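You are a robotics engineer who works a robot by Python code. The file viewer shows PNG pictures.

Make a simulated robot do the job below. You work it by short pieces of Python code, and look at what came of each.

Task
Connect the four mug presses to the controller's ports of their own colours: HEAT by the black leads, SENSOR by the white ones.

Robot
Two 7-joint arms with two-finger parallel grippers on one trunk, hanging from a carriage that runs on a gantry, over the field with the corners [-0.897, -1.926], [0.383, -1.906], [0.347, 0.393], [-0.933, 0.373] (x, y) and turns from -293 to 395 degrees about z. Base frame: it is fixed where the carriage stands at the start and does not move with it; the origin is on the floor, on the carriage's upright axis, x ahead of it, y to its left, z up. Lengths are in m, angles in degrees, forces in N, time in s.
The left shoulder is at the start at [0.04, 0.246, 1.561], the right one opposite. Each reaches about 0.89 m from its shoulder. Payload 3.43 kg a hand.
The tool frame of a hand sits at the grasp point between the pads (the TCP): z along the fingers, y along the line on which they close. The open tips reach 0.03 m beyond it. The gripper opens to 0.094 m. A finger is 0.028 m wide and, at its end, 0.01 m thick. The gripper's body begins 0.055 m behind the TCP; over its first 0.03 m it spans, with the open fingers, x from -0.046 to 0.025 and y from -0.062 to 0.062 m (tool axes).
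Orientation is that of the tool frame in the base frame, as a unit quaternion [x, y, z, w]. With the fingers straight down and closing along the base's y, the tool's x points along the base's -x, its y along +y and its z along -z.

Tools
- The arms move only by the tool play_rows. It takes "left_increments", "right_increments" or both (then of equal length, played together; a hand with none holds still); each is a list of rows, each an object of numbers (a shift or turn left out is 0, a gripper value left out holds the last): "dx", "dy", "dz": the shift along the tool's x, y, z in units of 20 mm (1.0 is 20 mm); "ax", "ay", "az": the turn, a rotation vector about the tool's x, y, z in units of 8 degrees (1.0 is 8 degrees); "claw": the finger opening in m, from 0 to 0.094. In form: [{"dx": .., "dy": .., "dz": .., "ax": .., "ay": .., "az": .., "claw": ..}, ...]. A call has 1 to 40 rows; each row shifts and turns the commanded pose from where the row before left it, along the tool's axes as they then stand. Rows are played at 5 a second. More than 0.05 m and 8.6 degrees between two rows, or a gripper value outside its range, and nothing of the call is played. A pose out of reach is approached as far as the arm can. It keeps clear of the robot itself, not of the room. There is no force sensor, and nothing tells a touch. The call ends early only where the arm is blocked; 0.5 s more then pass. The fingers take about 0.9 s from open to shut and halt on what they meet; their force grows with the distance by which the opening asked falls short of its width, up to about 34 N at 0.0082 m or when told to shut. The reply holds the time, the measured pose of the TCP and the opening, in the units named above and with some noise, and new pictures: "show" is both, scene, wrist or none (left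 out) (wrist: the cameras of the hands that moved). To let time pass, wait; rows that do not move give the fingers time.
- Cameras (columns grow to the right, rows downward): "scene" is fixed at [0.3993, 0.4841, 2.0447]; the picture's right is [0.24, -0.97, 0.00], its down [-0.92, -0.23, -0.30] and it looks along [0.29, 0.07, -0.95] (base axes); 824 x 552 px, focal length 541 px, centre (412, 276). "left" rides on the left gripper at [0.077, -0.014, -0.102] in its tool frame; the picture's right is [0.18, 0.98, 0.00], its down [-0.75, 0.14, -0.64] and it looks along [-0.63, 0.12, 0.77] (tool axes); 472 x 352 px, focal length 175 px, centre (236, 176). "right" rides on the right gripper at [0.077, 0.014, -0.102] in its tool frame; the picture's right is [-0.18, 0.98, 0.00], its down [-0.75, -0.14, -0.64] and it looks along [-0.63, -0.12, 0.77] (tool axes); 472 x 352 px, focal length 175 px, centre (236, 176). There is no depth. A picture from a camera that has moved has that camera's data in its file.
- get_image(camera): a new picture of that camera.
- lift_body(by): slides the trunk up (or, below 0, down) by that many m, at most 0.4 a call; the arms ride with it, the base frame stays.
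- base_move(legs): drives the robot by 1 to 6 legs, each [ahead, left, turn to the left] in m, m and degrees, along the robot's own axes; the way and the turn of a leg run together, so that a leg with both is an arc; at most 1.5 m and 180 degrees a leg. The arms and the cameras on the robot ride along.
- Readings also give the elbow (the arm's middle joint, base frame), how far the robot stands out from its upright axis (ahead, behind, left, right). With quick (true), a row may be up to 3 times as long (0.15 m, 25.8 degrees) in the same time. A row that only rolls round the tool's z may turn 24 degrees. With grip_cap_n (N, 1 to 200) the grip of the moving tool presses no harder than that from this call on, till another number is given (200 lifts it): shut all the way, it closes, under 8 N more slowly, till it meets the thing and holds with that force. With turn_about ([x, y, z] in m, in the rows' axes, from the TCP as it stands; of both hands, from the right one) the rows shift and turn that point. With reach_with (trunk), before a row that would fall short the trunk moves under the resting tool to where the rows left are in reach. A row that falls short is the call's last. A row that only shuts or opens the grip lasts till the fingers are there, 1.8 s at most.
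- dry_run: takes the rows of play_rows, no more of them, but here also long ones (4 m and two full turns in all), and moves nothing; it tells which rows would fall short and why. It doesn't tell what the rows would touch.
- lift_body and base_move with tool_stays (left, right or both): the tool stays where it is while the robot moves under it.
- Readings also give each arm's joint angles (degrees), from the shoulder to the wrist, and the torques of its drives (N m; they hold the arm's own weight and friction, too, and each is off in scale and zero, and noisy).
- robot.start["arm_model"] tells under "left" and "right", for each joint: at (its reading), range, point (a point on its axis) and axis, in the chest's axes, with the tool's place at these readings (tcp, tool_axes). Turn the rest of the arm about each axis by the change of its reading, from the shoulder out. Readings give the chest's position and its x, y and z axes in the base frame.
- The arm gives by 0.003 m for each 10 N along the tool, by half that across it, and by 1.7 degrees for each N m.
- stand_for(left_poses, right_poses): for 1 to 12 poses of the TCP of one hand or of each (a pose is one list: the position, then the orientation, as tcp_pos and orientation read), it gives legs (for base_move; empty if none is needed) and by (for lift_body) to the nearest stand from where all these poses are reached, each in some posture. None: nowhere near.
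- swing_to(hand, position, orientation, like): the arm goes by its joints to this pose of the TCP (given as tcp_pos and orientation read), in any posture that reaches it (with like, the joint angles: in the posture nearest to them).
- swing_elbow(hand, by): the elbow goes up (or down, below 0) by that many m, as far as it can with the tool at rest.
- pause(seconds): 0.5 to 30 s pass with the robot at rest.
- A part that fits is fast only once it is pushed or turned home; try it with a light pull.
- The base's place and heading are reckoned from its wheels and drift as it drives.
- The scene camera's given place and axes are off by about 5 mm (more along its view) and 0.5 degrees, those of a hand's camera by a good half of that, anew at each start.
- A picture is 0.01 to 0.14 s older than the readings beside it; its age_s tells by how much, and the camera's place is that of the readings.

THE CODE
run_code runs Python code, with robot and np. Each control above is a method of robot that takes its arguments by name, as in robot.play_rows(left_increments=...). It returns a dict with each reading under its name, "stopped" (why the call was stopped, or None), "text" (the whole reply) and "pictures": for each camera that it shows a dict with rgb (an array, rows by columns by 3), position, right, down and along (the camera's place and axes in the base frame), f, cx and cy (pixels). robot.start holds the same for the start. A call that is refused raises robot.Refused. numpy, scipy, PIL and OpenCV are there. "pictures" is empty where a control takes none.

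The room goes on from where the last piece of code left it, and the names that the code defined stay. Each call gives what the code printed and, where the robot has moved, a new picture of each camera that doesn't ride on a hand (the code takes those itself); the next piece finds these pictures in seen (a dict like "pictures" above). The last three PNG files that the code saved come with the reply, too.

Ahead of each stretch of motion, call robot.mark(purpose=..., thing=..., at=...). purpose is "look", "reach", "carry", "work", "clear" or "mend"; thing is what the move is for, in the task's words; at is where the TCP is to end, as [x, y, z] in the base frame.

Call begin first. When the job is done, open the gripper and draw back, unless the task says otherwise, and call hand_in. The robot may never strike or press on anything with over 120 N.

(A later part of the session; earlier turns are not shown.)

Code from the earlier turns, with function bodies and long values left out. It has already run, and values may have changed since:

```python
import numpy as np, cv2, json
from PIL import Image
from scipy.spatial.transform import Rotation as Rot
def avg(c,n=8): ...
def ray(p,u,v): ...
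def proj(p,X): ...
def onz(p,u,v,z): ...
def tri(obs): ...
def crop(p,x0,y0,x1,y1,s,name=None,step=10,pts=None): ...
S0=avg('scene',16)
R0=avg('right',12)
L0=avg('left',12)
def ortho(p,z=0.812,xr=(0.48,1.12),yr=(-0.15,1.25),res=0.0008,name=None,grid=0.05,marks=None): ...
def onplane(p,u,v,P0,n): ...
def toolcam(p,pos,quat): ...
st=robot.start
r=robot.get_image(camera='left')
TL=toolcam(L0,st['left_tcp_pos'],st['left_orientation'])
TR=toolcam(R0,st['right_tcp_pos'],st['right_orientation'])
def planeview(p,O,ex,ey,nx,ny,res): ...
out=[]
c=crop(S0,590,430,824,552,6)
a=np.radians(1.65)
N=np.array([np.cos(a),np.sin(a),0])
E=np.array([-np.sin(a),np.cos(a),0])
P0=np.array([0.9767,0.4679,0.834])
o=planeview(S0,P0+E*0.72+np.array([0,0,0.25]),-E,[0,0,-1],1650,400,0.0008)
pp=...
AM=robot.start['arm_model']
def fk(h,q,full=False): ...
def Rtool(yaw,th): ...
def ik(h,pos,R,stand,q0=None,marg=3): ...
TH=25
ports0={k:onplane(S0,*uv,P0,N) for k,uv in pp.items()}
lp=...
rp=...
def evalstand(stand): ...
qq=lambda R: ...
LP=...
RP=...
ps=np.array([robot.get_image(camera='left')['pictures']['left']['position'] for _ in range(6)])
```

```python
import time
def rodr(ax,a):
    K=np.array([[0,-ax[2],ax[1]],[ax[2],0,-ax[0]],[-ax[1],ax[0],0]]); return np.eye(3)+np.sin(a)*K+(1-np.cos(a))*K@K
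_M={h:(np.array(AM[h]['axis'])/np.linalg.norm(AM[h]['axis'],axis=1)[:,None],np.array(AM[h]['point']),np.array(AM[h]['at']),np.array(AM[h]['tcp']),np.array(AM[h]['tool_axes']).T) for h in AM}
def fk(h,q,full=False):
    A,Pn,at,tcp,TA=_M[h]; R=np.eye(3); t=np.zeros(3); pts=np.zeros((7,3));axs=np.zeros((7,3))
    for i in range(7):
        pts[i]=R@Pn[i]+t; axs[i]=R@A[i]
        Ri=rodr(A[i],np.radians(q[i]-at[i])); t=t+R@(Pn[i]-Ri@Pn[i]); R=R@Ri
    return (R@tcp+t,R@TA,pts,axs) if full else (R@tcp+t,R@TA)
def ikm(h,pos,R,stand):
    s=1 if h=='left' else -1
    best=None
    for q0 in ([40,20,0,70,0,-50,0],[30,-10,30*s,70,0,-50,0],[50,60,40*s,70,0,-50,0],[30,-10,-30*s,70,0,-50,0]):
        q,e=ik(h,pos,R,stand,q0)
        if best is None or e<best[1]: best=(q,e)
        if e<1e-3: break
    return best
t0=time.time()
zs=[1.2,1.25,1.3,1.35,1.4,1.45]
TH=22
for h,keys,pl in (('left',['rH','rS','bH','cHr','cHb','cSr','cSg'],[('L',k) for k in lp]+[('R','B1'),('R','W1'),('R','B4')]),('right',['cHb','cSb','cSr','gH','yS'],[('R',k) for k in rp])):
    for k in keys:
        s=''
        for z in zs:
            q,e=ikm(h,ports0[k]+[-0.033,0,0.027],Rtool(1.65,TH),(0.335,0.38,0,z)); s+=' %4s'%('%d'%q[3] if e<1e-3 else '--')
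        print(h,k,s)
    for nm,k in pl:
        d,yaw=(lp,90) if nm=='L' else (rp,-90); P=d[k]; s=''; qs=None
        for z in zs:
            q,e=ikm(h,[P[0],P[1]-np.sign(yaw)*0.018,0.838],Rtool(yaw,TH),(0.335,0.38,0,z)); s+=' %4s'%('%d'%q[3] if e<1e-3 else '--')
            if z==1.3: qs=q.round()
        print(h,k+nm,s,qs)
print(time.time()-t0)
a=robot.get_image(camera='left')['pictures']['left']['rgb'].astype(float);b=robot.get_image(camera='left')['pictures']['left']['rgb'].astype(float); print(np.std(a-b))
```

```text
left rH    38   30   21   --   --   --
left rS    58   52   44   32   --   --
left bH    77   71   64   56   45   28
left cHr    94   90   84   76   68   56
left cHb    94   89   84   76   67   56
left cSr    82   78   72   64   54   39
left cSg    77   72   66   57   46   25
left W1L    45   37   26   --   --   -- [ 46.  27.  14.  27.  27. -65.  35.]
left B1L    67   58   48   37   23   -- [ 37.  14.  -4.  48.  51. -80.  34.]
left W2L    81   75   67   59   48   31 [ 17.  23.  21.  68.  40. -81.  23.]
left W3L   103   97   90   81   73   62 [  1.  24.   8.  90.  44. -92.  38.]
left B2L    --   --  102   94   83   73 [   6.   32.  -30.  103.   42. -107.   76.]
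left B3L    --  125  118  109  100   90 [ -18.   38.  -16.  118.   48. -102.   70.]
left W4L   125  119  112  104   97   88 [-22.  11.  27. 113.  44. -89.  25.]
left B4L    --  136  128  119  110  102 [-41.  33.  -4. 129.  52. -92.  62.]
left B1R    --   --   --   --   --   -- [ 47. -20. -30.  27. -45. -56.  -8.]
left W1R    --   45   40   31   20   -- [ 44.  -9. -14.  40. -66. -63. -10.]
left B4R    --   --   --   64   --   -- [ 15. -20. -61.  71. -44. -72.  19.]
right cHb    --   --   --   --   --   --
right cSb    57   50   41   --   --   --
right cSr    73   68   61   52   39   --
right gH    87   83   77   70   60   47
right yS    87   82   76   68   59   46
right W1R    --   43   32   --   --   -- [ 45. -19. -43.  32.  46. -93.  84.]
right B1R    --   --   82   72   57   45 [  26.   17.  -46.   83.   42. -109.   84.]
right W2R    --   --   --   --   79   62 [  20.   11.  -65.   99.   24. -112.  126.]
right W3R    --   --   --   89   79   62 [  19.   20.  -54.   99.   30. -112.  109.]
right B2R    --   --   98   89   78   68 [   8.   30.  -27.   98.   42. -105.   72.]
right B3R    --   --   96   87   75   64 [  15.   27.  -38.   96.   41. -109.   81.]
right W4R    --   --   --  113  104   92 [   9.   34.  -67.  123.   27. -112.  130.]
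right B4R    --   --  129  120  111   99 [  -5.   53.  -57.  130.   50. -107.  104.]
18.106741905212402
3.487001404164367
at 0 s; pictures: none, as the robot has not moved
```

```python
def bfk(h,Q):
    A,Pn,at,tcp,TA=_M[h]; n=len(Q); R=np.tile(np.eye(3),(n,1,1)); t=np.zeros((n,3)); pts=np.zeros((n,7,3));axs=np.zeros((n,7,3))
    for i in range(7):
        pts[:,i]=R@Pn[i]+t; axs[:,i]=R@A[i]
        ax=A[i];K=np.array([[0,-ax[2],ax[1]],[ax[2],0,-ax[0]],[-ax[1],ax[0],0]]); a=np.radians(Q[:,i]-at[i])[:,None,None]
        Ri=np.eye(3)+np.sin(a)*K+(1-np.cos(a))*(K@K)
        t=t+np.einsum('nij,nj->ni',R,Pn[i]-Ri@Pn[i]); R=R@Ri
    return R@tcp+t,R@TA,pts,axs
def bik(h,poses,stands,j3s=np.arange(-90,91,10)):
    # for each (pose, stand): best joint margin over the elbow's swivel
    Pp=[];Rr=[]
    for (pos,R),(x,y,hd,z) in zip(poses,stands):
        Rz=Rot.from_euler('z',hd,degrees=True).as_matrix(); Pp.append(Rz.T@(np.array(pos)-[x,y,z])); Rr.append(Rz.T@R)
    m=len(j3s); Pp=np.repeat(np.array(Pp),m,0); Rr=np.repeat(np.array(Rr),m,0); n=len(Pp)
    Q=np.tile(np.array([25,15,0,75,0,-70,0.]),(n,1)); Q[:,2]=np.tile(j3s,n//m)
    idx=[0,1,3,4,5,6]
    for it in range(25):
        T,RT,pts,axs=bfk(h,Q)
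        e=np.c_[Pp-T,0.3*Rot.from_matrix(Rr@RT.transpose(0,2,1)).as_rotvec()]
        J=np.concatenate([np.cross(axs,T[:,None]-pts),0.3*axs],2).transpose(0,2,1)[:,:,idx]
        dq=np.linalg.solve(J.transpose(0,2,1)@J+2e-5*np.eye(6),np.einsum('nij,ni->nj',J,e)[...,None])[...,0]
        dq*=np.minimum(1,0.5/np.maximum(1e-9,np.abs(dq).max(1)))[:,None]
        Q[:,idx]+=np.degrees(dq); Q[:,3]=np.clip(Q[:,3],5,170)
    rg=np.array(AM[h]['range'],float); rg[3,0]=15
    mg=np.minimum(Q-rg[:,0],rg[:,1]-Q).min(1); mg[np.linalg.norm(e,axis=1)>1e-3]=-99
    mg=mg.reshape(-1,m); b=mg.argmax(1)
    return mg.max(1),Q.reshape(-1,m,7)[np.arange(len(b)),b]
def table(h,items,stands):
    poses=[p for _,p in items for s in stands]; ss=[s for _ in items for s in stands]
    mg,Q=bik(h,poses,ss); mg=mg.reshape(len(items),-1)
    for (k,_),row in zip(items,mg): print('%-5s %-4s'%(h,k),' '.join('%4d'%v if v>-90 else '   .' for v in row))
TH=22
IP=lambda k:(k,(ports0[k]+[-0.031,0,0.027],Rtool(1.65,TH)))
GL=lambda k:(k+'L',([lp[k][0],lp[k][1]-0.018,0.838],Rtool(90,TH)))
GR=lambda k:(k+'R',([rp[k][0],rp[k][1]+0.018,0.838],Rtool(-90,TH)))
stands=[(0.34,0.385,hd,z) for hd in (-15,0,15) for z in (1.22,1.28,1.34,1.40,1.46)]
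print('          ',' '.join('%4d'%s[2] for s in stands)); print('          ',' '.join('%4.2f'%s[3] for s in stands))
table('left',[IP(k) for k in ['rH','rS','bH','cHg','cHb','cSb','cSr','cSg','gH','gS']]+[GL(k) for k in lp]+[GR(k) for k in rp],stands)
table('right',[IP(k) for k in ['cHr','cHb','cSb','cSr','gH','yS']]+[GR(k) for k in rp],stands)
```

```text
-15  -15  -15  -15  -15    0    0    0    0    0   15   15   15   15   15
           1.22 1.28 1.34 1.40 1.46 1.22 1.28 1.34 1.40 1.46 1.22 1.28 1.34 1.40 1.46
left  rH     35   31   24    .    .   27   19    .    .    .    .    .    .    .    .
left  rS     36   46   41   30   -4   33   39   29    5    .   24   12    .    .    .
left  bH     34   44   52   49   36   28   36   42   35   15   32   33   25    .    .
left  cHg    27   36   44   52   53   23   31   38   45   36   23   29   36   28    2
left  cHb    18   27   35   48   53   22   24   37   44   37   19   26   31   24    3
left  cSb    18   27   39   45   51   22   21   34   40   32   17   24   22   17    .
left  cSr    18   27   33   43   41   19   23   30   27   18   11   11    8   -1    .
left  cSg    19   28   35   39   35   16   23   23   20    0    4    4    0    .    .
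left  gH     20   26   27   24    7    8    8    4    .    .  -14    .    .    .    .
left  gS     14   16   14    .    .   -5    .    .    .    .    .    .    .    .    .
left  W1L    18   32   30    7    .   30   27    6    .    .   -2    .    .    .    .
left  B1L    17   20   25   40   23   15   15   28   20    .   22   20    .    .    .
left  W2L    17   17   39   48   33   20   25   33   39   19   15   33   35   16    .
left  W3L    13   19   19   30   48    9   16   23   31   49   11    8   18   44   34
left  B2L    -4   -2    6   15   34   -4    0    1    4   36    0    5   -3   13   38
left  B3L     5   14   23   28   34    3   11   -1    7   38    1    9    9   14   37
left  W4L    16   21   13   26   29   14   23   32   37   39   11   21   30   34   51
left  B4L    -1    8   17   28   23    2   11   20    0   32    6   16   25   34   41
left  W1R    23   28   32   37   21   19   23   20    6    .   -1   -3    .    .    .
left  B1R    23   24   20   11    .    0   -3   -7    .    .    .    .    .    .    .
left  W2R    19   26   35   43   50   17   22   28   36   36   15   18   24   25   21
left  W3R    21   26   32   37   32   19   23   21   18   12    6    5    3   -1    .
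left  B2R    -3   -6    .    .    .    .    .    .    .    .    .    .    .    .    .
left  B3R    14   12    6   -1    .  -11  -12    .    .    .    .    .    .    .    .
left  W4R    10   18   29   37   34    9   16   25   25   23    8   12   14   15   13
left  B4R    10   12   13   12    8   -1    0    2    1   -4   -7   -9   -5   -8    .
right cHr     .    .    .    .    .    .    .    .    .    .   -3    .    .    .    .
right cHb     .    .    .    .    .   -7    .    .    .    .   14   14   12    .    .
right cSb   -16    .    .    .    .    6    6    3    .    .   19   24   26   22    5
right cSr     1    1   -4    .    .   14   21   20   16    .   19   22   35   38   31
right gH     19   21   19   12    .   21   23   36   38   27   19   28   39   46   48
right yS     24   32   30   19    .   25   32   39   41   29   28   37   45   52   46
right W1R   -14    .    .    .    .    0    0    4    .    .  -12   -9    5   15    9
right B1R     0    7    8   12    8   -7   -2   -5   12   24  -14   -7   -2    6   21
right W2R   -12   -4    2   -4    3  -18  -11   -8   -3    9  -21  -15  -18  -12    0
right W3R    -8   -2    7    8   11  -14   -7   -4   -4   13  -17  -14  -12   -3    7
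right B2R     0    6    0   27   38   -3    2    0   23   37   -4    0    9   18   28
right B3R     0    6   -3   24   27   -6    0   -4    6   27   -9   -6    1   10   33
right W4R   -14   -4    3    9    3  -14   -6    0   -8    2  -13  -21  -16   -7    4
right B4R    -4    5   10    8   32    0    6   -9    4   18   -5    4   -7    8   29
at 0 s; pictures: none, as the robot has not moved
```

```python
ph=np.radians(-15); d=np.array([0.340,0.385])
c,s=np.cos(-ph/2),np.sin(-ph/2); al=np.array([c*d[0]-s*d[1],s*d[0]+c*d[1]])/(np.sin(ph/2)/(ph/2))
robot.mark(purpose='reach',thing='white lead',at=[0.695,0.681,1.004])
r=robot.base_move(legs=[[float(al[0]),float(al[1]),-15]])
print(r['text']); last=r
L1=avg('left',10); R1=avg('right',10)
Image.fromarray(L1['rgb']).resize((1416,1056),Image.BICUBIC).save('a.png')
Image.fromarray(R1['rgb']).resize((1416,1056),Image.BICUBIC).save('b.png')
```

```text
clock: 3.1
left_tcp_pos: [0.7011, 0.6818, 1.0037]
left_orientation: [0.135, 0.991, -0.001, 0.0]
left_grip_width: 0.0942
left_joint angles: [-16.2, -12.0, 37.4, 109.1, -34.6, -88.9, -4.4]
left_joint torques: [3.55, 2.46, 0.51, 8.75, -0.04, 0.08, -0.11]
left_elbow: [0.3654, 0.5851, 1.2309]
right_tcp_pos: [0.7916, 0.2784, 1.0316]
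right_orientation: [0.135, 0.991, 0.0, 0.0]
right_grip_width: 0.0937
right_joint angles: [15.8, -9.2, -29.3, 72.6, -6.4, -90.9, 37.0]
right_joint torques: [13.36, -7.3, 0.32, 9.17, 0.0, 0.01, -0.11]
right_elbow: [0.4443, 0.1755, 1.2508]
trunk travel left (down, up): [-0.714, 0.067]
robot x, y, heading: [0.343, 0.3855, -15.4]
stands out: [0.517, 0.103, 0.44, 0.312]
chest position: [0.3403, 0.3871, 1.5605]
chest axes: [[0.9636, -0.2674, -0.0002], [0.2674, 0.9636, -0.0002], [0.0003, 0.0001, 1.0]]
at 3 s; pictures: scene, a.png, b.png
```

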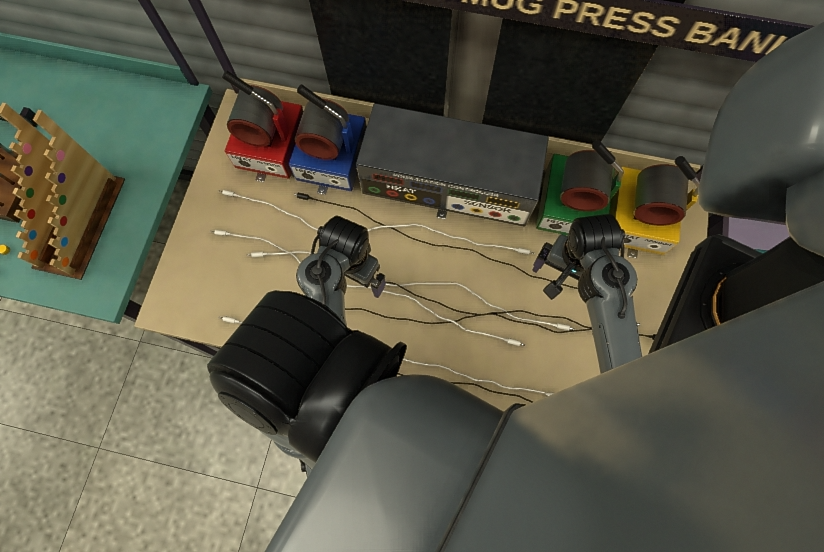

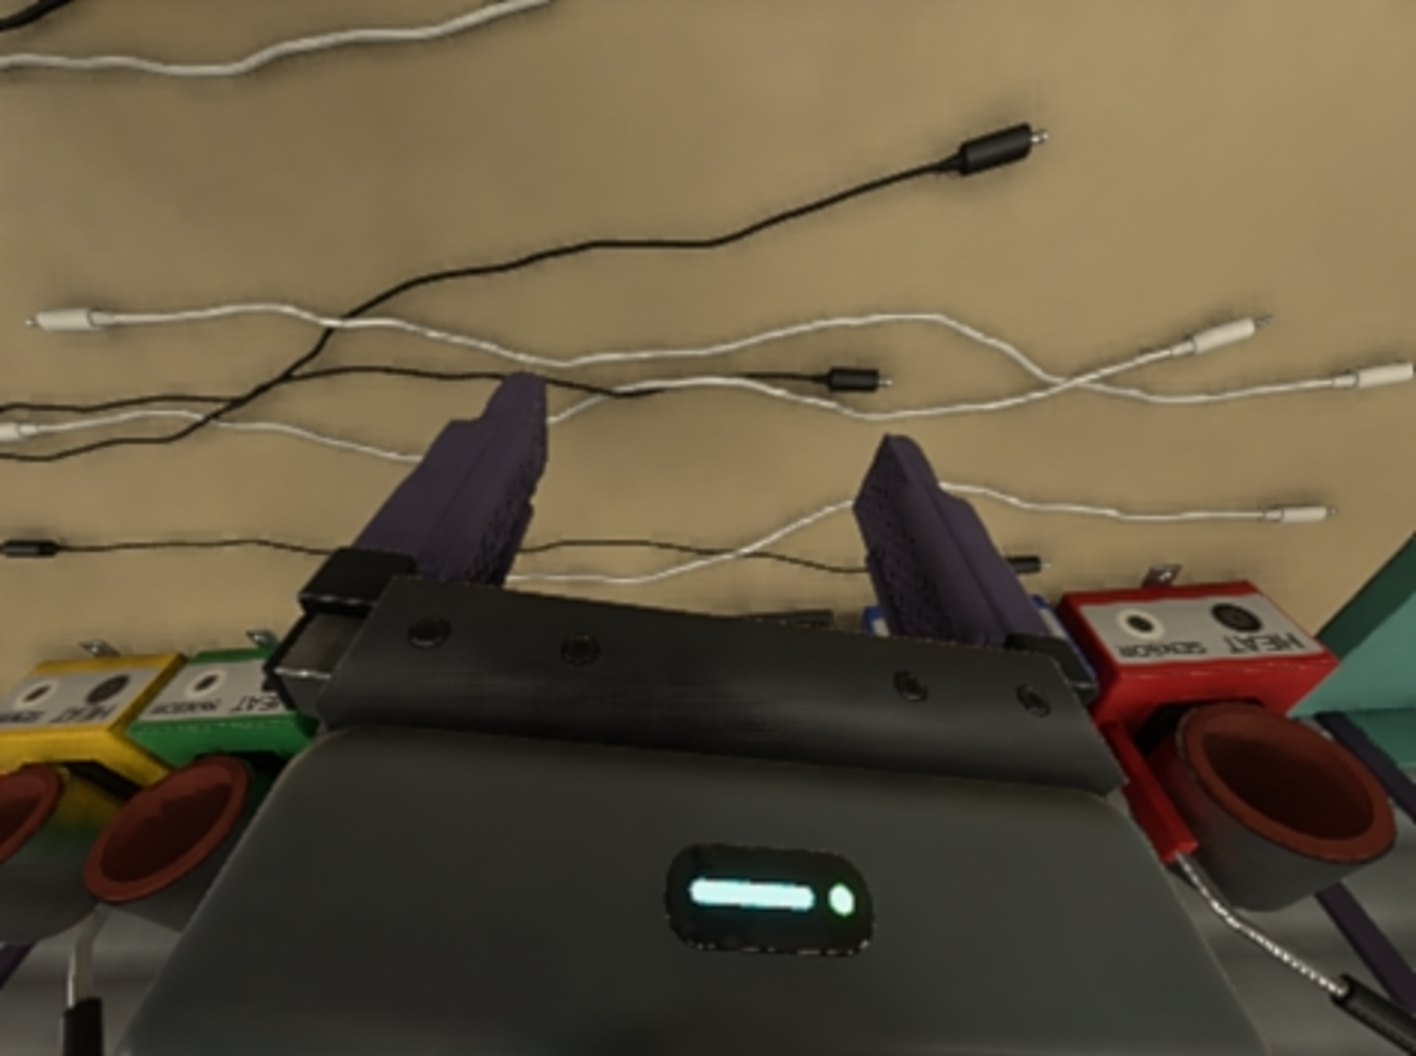

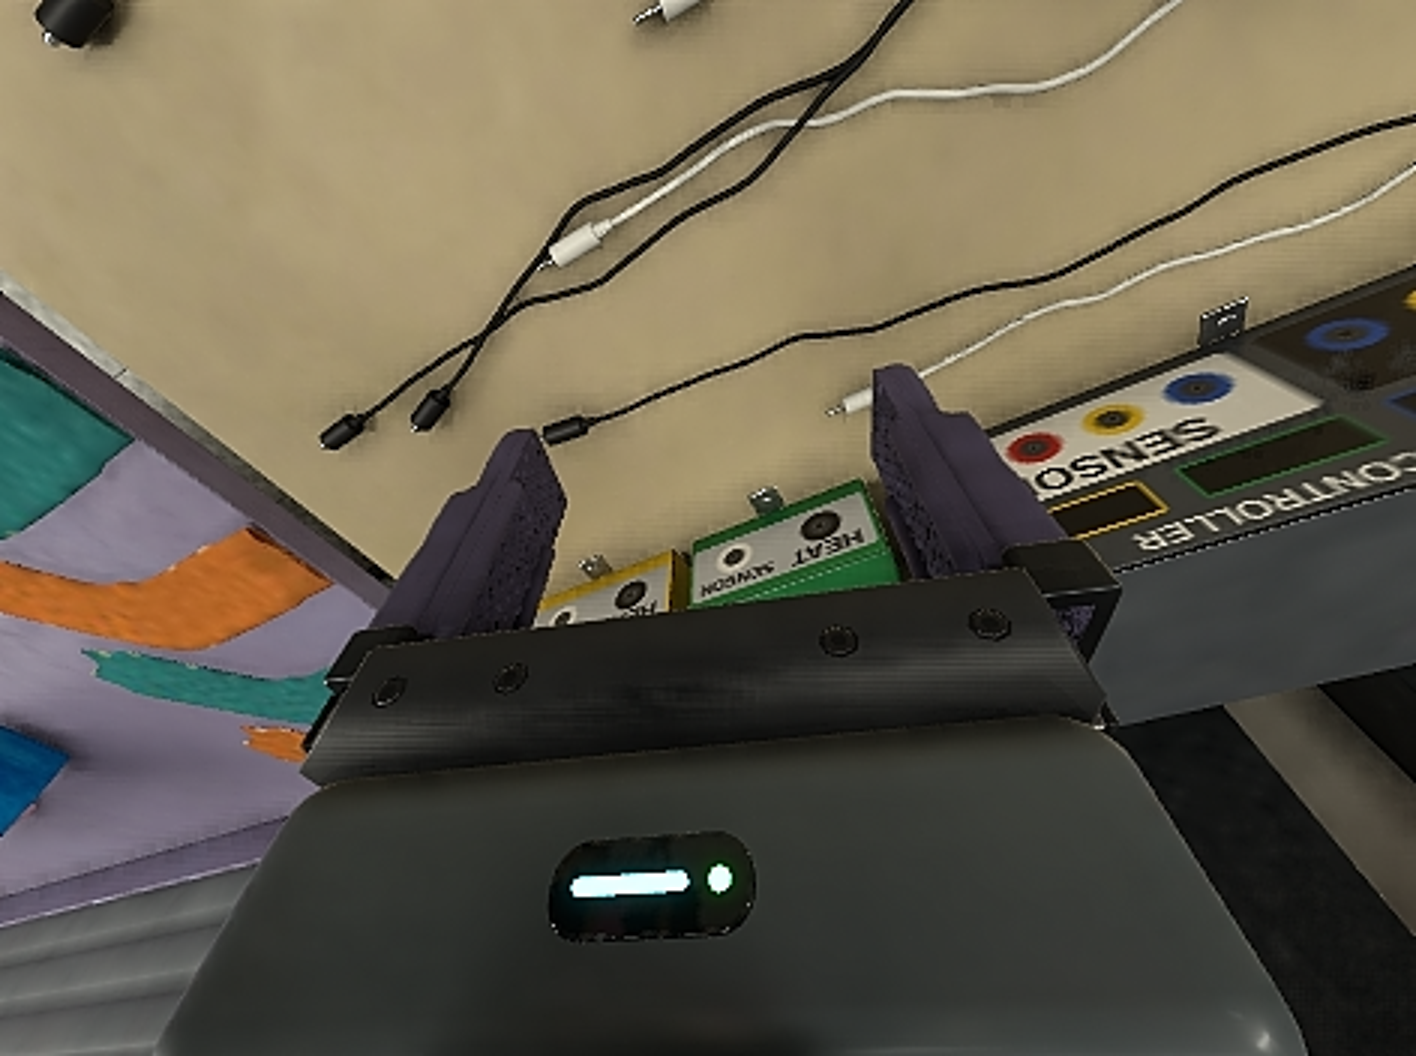

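```python
def camR(p): return np.array([p['right'],p['down'],p['along']]).T
Rz=np.array(last['chest axes']).T
for a,b,h in ((L0,L1,'left'),(R0,R1,'right')):
    Rrel=camR(b)@camR(a).T
    print(h,np.degrees(Rot.from_matrix(Rrel).as_rotvec()), b['position']-Rrel@a['position'])
    T=toolcam(b,last[h+'_tcp_pos'],last[h+'_orientation']); print({k:T[k] for k in ['position','right','down','along']})
    print(type(last[h+'_tcp_pos']),last[h+'_tcp_pos'],last[h+'_orientation'],last[h+'_joint angles'])
print(seen['scene']['position'],seen['scene']['along'])
crop(R1,320,95,472,175,9,'a.png')
crop(L1,280,25,380,75,12,'b.png')
crop(R1,160,0,260,100,9,'c.png')
```

```text
left [ -0.1053   0.0164 -15.5196] [0.3405 0.3869 0.0011]
{'position': array([ 0.0781, -0.0148, -0.102 ]), 'right': array([0.1832, 0.9831, 0.0002]), 'down': array([-0.754 ,  0.1407, -0.6418]), 'along': array([-0.631 ,  0.1174,  0.7668])}
<class 'list'> [0.7011, 0.6818, 1.0037] [0.135, 0.991, -0.001, 0.0] [-16.2, -12.0, 37.4, 109.1, -34.6, -88.9, -4.4]
right [  0.0529   0.1392 -15.4334] [0.3381 0.3899 0.0008]
{'position': array([ 0.0759,  0.0151, -0.1018]), 'right': array([-0.1834,  0.983 ,  0.0009]), 'down': array([-0.7542, -0.1402, -0.6416]), 'along': array([-0.6306, -0.1183,  0.7671])}
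<class 'list'> [0.7916, 0.2784, 1.0316] [0.135, 0.991, 0.0, 0.0] [15.8, -9.2, -29.3, 72.6, -6.4, -90.9, 37.0]
[0.3993 0.4841 2.0447] [ 0.2946  0.074  -0.9527]
at 3 s; pictures: a.png, b.png, c.png
```

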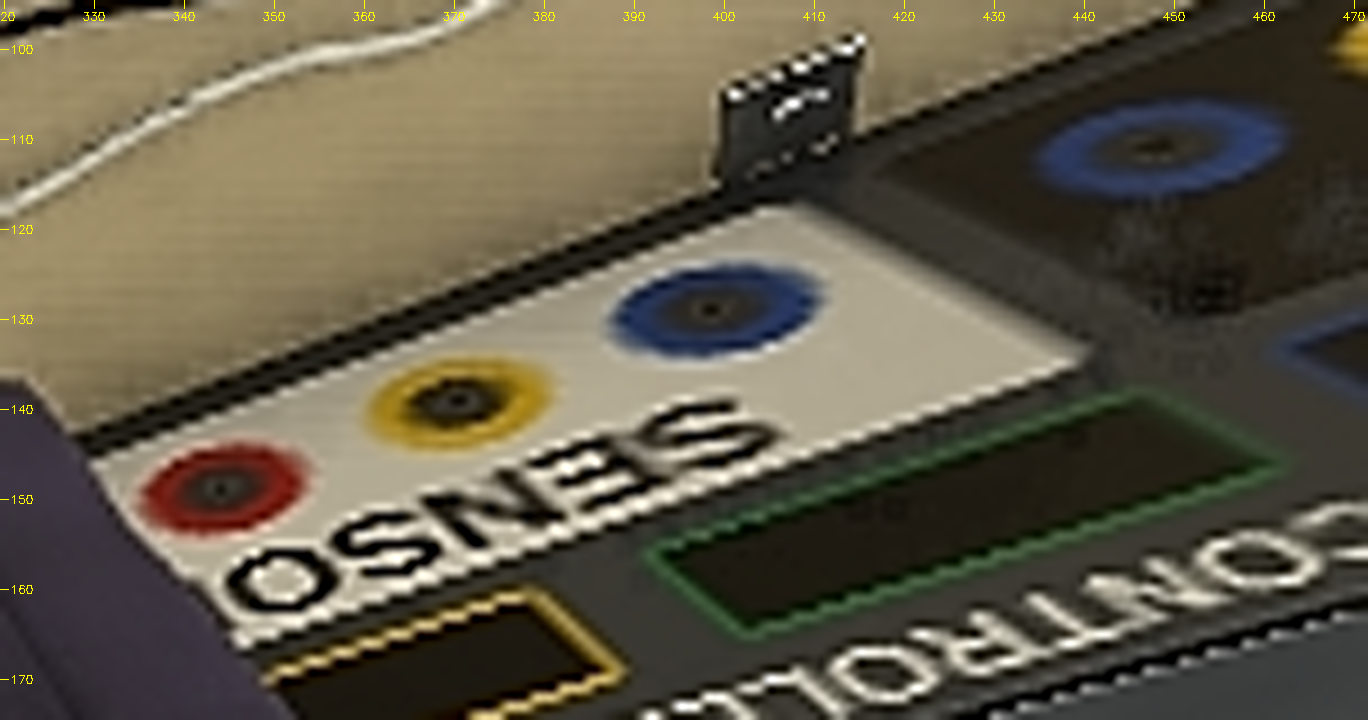

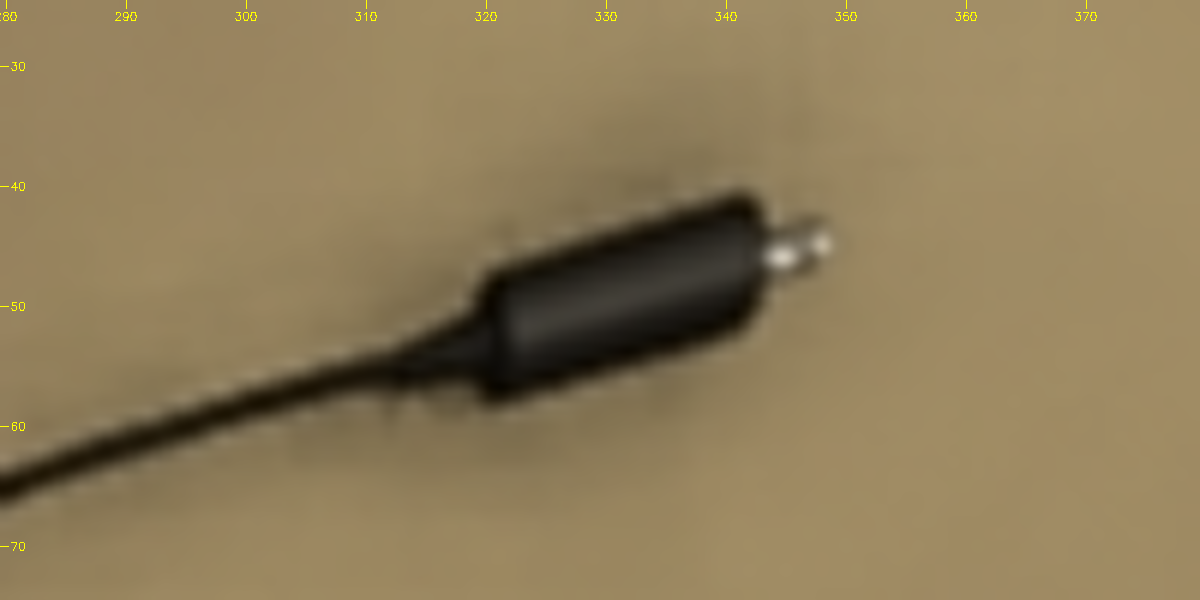

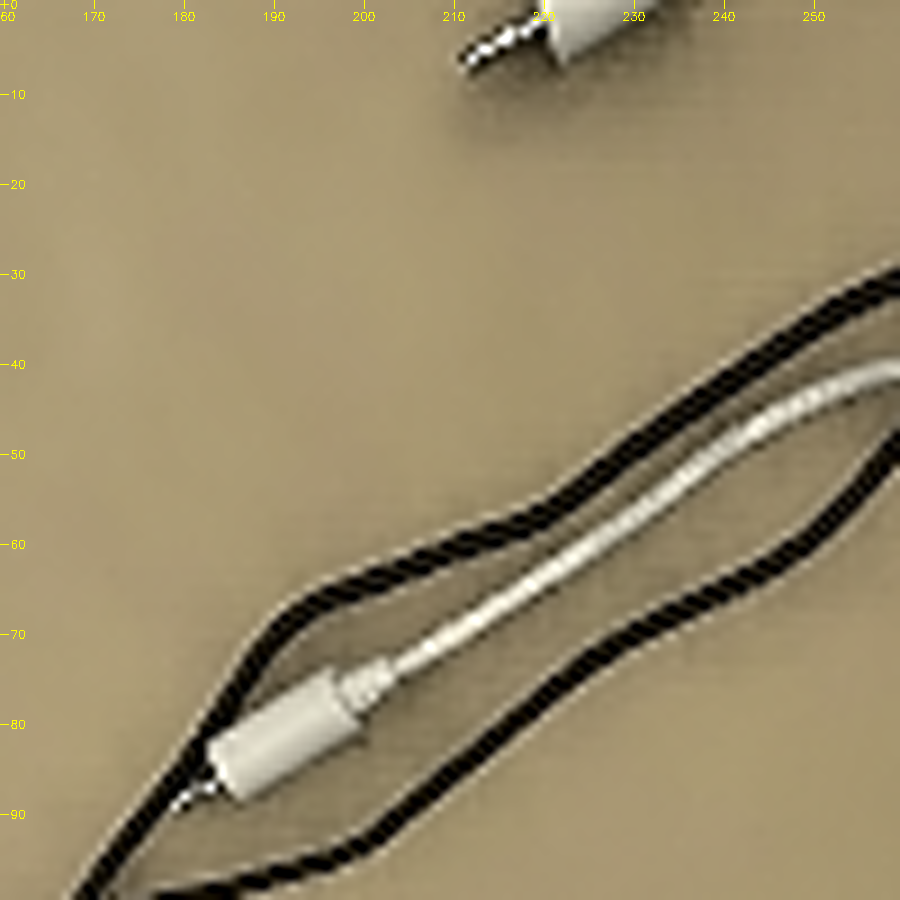

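```python
HD=-15.5; RZ=Rot.from_euler('z',HD,degrees=True).as_matrix(); CH=np.array([0.3405,0.387,1.5602])
cmd={h:[CH+RZ@np.array(AM[h]['tcp']),RZ@Rtool(0,0)] for h in AM}
claw={'left':0.094,'right':0.094}
LOG=[]
def fkw(h,r):
    T,R=fk(h,r[h+'_joint angles']); return np.array([CH[0],CH[1],r['chest position'][2]])+RZ@T, RZ@R
def rep(r,hs):
    for h in hs:
        p,R=cmd[h]; pm=np.array(r[h+'_tcp_pos']); Rm=Rot.from_quat(r[h+'_orientation']).as_matrix(); pf,Rf=fkw(h,r)
        print(h,'cmd',p.round(4),'meas-cmd',((pm-p)*1e3).round(1),np.degrees(Rot.from_matrix(Rm@R.T).as_rotvec()).round(2),'fk-cmd',((pf-p)*1e3).round(1),np.degrees(Rot.from_matrix(Rf@R.T).as_rotvec()).round(2),'w',r[h+'_grip_width'])
        print('   q',r[h+'_joint angles'],'tau',r[h+'_joint torques'],'chest z',r['chest position'][2],'t',r['clock'],'stopped',r['stopped'])
def dense(start,wps,rnd=0.04):
    # polyline through the waypoints with rounded corners; returns positions, rotations
    Ps=[np.array(start[0])]+[np.array(w[0],float) for w in wps]; Rs=[start[1]]+[w[1] for w in wps]
    n=len(Ps); ctrl=[(Ps[0],0.0)]; out=[]; L=[np.linalg.norm(Ps[i+1]-Ps[i]) for i in range(n-1)]
    cur=(Ps[0],0.0)
    def line(a,b): 
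        for t in np.linspace(0,1,40)[1:]: out.append((a[0]+(b[0]-a[0])*t,a[1]+(b[1]-a[1])*t))
    out.append(cur)
    for i in range(1,n-1):
        f0=min(0.5,rnd/max(L[i-1],1e-6)); f1=min(0.5,rnd/max(L[i],1e-6))
        a=(Ps[i]+(Ps[i-1]-Ps[i])*f0,i-f0); b=(Ps[i]+(Ps[i+1]-Ps[i])*f1,i+f1); line(cur,a)
        for t in np.linspace(0,1,30)[1:]:
            out.append(((1-t)**2*a[0]+2*t*(1-t)*Ps[i]+t*t*b[0],(1-t)**2*a[1]+2*t*(1-t)*i+t*t*b[1]))
        cur=b
    line(cur,(Ps[-1],n-1.0))
    P=np.array([o[0] for o in out]); U=np.array([o[1] for o in out])
    def Rat(u):
        i=min(int(u),n-2); return Rs[i]@Rot.from_rotvec(Rot.from_matrix(Rs[i].T@Rs[i+1]).as_rotvec()*(u-i)).as_matrix()
    ang=np.array([np.degrees(Rot.from_matrix(Rs[i].T@Rs[i+1]).magnitude()) for i in range(n-1)]); A=np.interp(U,np.arange(n),np.r_[0,np.cumsum(ang)])
    return P,U,A,Rat
def plan(h,wps,v=0.04,w=7.5,n=None,rnd=0.04,cl=None,start=None):
    P,U,A,Rat=dense(start or cmd[h],wps,rnd)
    ds=np.maximum(np.linalg.norm(np.diff(P,axis=0),axis=1)/v,np.diff(A)/w)+1e-9; S=np.r_[0,np.cumsum(ds)]
    if n is None:
        n=max(1,int(np.ceil(S[-1]+(1.0 if S[-1]>1 else 0))))
    wts=np.ones(n)
    if n>2: wts[0]=wts[-1]=0.5
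    ss=np.cumsum(wts)/wts.sum()*S[-1]
    poses=[(np.array([np.interp(s,S,P[:,k]) for k in range(3)]),Rat(np.interp(s,S,U))) for s in ss]
    return poses
def torows(h,poses,cl=None,start=None):
    p,R=start or cmd[h]; rows=[]
    for i,(p2,R2) in enumerate(poses):
        d=R.T@(p2-p)/0.02; a=np.degrees(Rot.from_matrix(R.T@R2).as_rotvec())/8
        row=dict(dx=d[0],dy=d[1],dz=d[2],ax=a[0],ay=a[1],az=a[2]); row={k:float(x) for k,x in row.items()}
        if cl is not None:
            if isinstance(cl,dict):
                if i in cl: row['claw']=float(cl[i])
            elif i==0: row['claw']=float(cl)
        rows.append(row); p,R=p2,R2
    return rows
def play(left=None,right=None,cl=None,cr=None,dry=False,**kw):
    global last
    args={}
    if left is not None and right is not None:
        n=max(len(left),len(right)); left=left+[left[-1]]*(n-len(left)); right=right+[right[-1]]*(n-len(right))
    if left is not None: args['left_increments']=torows('left',left,cl)
    if right is not None: args['right_increments']=torows('right',right,cr)
    if dry:
        r=robot.dry_run(**args); print('DRY',len(left or right),r['text']); return r
    r=robot.play_rows(**args,**kw); last=r
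    hs=[]
    for h,ps in (('left',left),('right',right)):
        if ps is not None: cmd[h]=[ps[-1][0].copy(),ps[-1][1].copy()]; hs.append(h)
    LOG.append(({h:(cmd[h][0].copy(),cmd[h][1].copy()) for h in cmd},{k:v for k,v in r.items() if k!='pictures'}))
    rep(r,hs)
    if r['stopped']: print(r['text'])
    return r
rep(last,['left','right'])
viaL=(np.array([0.80,0.90,1.02]),Rtool(50,15)); viaR=(np.array([0.70,-0.02,0.99]),Rtool(-45,8))
st=[(0.3405,0.387,HD,z) for z in (1.56,1.5,1.42,1.35)]
table('left',[('via',viaL)],st); table('right',[('via',viaR)],st)
pl=plan('left',[viaL]); pr=plan('right',[viaR],n=len(pl))
play(pl,pr,dry=True)
for uv in [(132,192),(350,219),(107,241),(375,262)]:
    print(onplane(TL,*uv,[0.025,0,0],np.array([1.,0,0])))
```

```text
left cmd [0.6992 0.6802 1.0039] meas-cmd [ 1.9  1.6 -0.2] [-0.11  0.02 -0.01] fk-cmd [ 0.  -0.1  0.1] [-0.02  0.04  0.  ] w 0.0942
   q [-16.2, -12.0, 37.4, 109.1, -34.6, -88.9, -4.4] tau [3.55, 2.46, 0.51, 8.75, -0.04, 0.08, -0.11] chest z 1.5605 t 3.1 stopped None
right cmd [0.7903 0.2773 1.0322] meas-cmd [ 1.3  1.1 -0.6] [ 0.    0.   -0.01] fk-cmd [ 0.  -0.5  0.2] [-0.07  0.06 -0.01] w 0.0937
   q [15.8, -9.2, -29.3, 72.6, -6.4, -90.9, 37.0] tau [13.36, -7.3, 0.32, 9.17, 0.0, 0.01, -0.11] chest z 1.5605 t 3.1 stopped None
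left  via    32   27   15    9
right via    26   24   11    0
DRY 10 every row is in reach
[ 0.025  -0.0429 -0.0572]
[ 0.025   0.0432 -0.0569]
[ 0.025  -0.0413 -0.0759]
[ 0.025   0.0429 -0.0745]
at 3 s; pictures: scene
```

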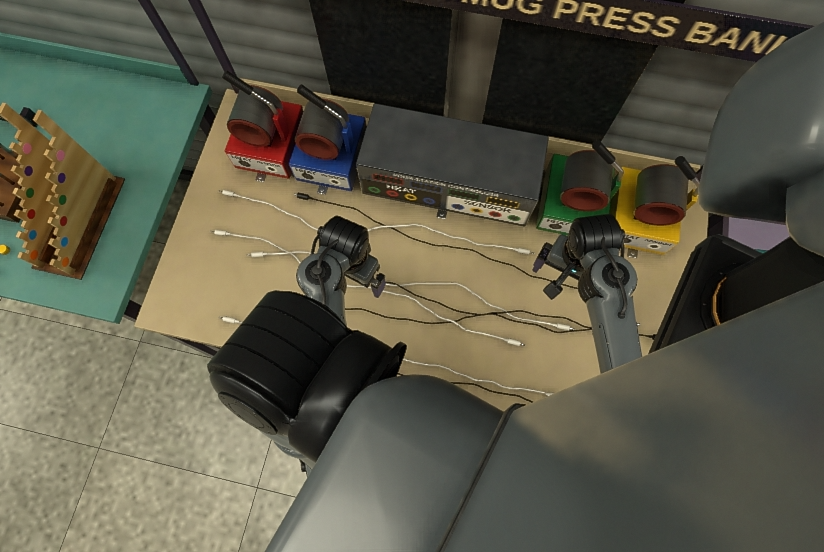

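```python
viaL=(np.array([0.79,0.89,0.975]),Rtool(50,18)); viaR=(np.array([0.70,-0.02,0.94]),Rtool(-45,12))
table('left',[('via',viaL)],st); table('right',[('via',viaR)],st)
pl=plan('left',[viaL]); pr=plan('right',[viaR],n=len(pl))
r=play(pl,pr,dry=True)
if 'every row is in reach' in r['text']:
    robot.mark(purpose='reach',thing='white lead',at=viaL[0].tolist())
    play(pl,pr,cl=0.05,cr=0.05)
    r=robot.lift_body(by=-0.21,tool_stays='both'); last=r; print(r['text']); rep(r,['left','right'])
    V=[]
    def snap(h,n=10,tag=''):
        p=avg(h,n); p['h']=h; p['cmd']=(cmd[h][0].copy(),cmd[h][1].copy()); p['fk']=fkw(h,last); p['read']={k:v for k,v in last.items() if k!='pictures'}; p['tag']=tag
        V.append(p); return p
    L2=snap('left'); R2=snap('right')
    Image.fromarray(L2['rgb']).resize((1416,1056),Image.BICUBIC).save('a.png')
    Image.fromarray(R2['rgb']).resize((1416,1056),Image.BICUBIC).save('b.png')
```

```text
left  via    47   32   25   14
right via    46   26   23   12
DRY 11 every row is in reach
left cmd [0.79  0.89  0.975] meas-cmd [ 1.5  1.6 -0.4] [-0.26  0.22  0.07] fk-cmd [-0.3  0.7  0.6] [-0.23  0.16  0.03] w 0.0506
   q [-5.2, 4.0, 46.2, 85.0, -1.1, -67.6, 21.6] tau [5.67, 8.26, 1.86, 9.6, 0.08, 0.35, -0.22] chest z 1.5605 t 5.9 stopped None
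right cmd [ 0.7  -0.02  0.94] meas-cmd [ 0.6  0.2 -0.5] [-0.06 -0.16 -0.07] fk-cmd [-0.7 -0.3 -0.4] [-0.03 -0.18 -0.17] w 0.05
   q [0.0, 7.7, -3.6, 79.5, -2.8, -68.8, 36.7] tau [10.4, 2.92, 1.29, 8.75, 0.26, 0.01, -0.07] chest z 1.5605 t 5.9 stopped None
clock: 9.6
left_tcp_pos: [0.7911, 0.8911, 0.9749]
left_orientation: [-0.416, 0.896, 0.065, 0.141]
left_grip_width: 0.0506
left_joint angles: [-0.7, 5.0, 51.4, 114.6, -3.8, -100.8, 18.1]
left_joint torques: [6.46, 8.57, 1.51, 8.24, 0.01, 0.38, -0.16]
left_elbow: [0.4743, 0.6639, 1.0152]
right_tcp_pos: [0.7013, -0.0174, 0.9405]
right_orientation: [0.381, 0.918, -0.04, 0.098]
right_grip_width: 0.05
right_joint angles: [0.8, 3.5, 4.0, 112.3, -7.9, -102.5, 33.4]
right_joint torques: [10.27, 1.96, 0.74, 8.5, 0.17, 0.15, 0.0]
right_elbow: [0.3417, 0.1091, 1.015]
trunk travel left (down, up): [-0.504, 0.277]
robot x, y, heading: [0.3432, 0.3858, -15.4]
stands out: [0.491, 0.094, 0.639, 0.344]
chest position: [0.3415, 0.3877, 1.3498]
chest axes: [[0.9636, -0.2675, 0.0], [0.2675, 0.9636, 0.0], [0.0, 0.0, 1.0]]
left cmd [0.79  0.89  0.975] meas-cmd [ 1.1  1.1 -0.1] [-0.13  0.05 -0.2 ] fk-cmd [-0.3  0.1  0. ] [-0.13  0.1  -0.11] w 0.0506
   q [-0.7, 5.0, 51.4, 114.6, -3.8, -100.8, 18.1] tau [6.46, 8.57, 1.51, 8.24, 0.01, 0.38, -0.16] chest z 1.3498 t 9.6 stopped None
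right cmd [ 0.7  -0.02  0.94] meas-cmd [1.3 2.6 0.5] [-0.06 -0.16 -0.07] fk-cmd [-0.4  1.1 -0.3] [ 0.01 -0.15 -0.06] w 0.05
   q [0.8, 3.5, 4.0, 112.3, -7.9, -102.5, 33.4] tau [10.27, 1.96, 0.74, 8.5, 0.17, 0.15, 0.0] chest z 1.3498 t 9.6 stopped None
at 10 s; pictures: scene, a.png, b.png
```

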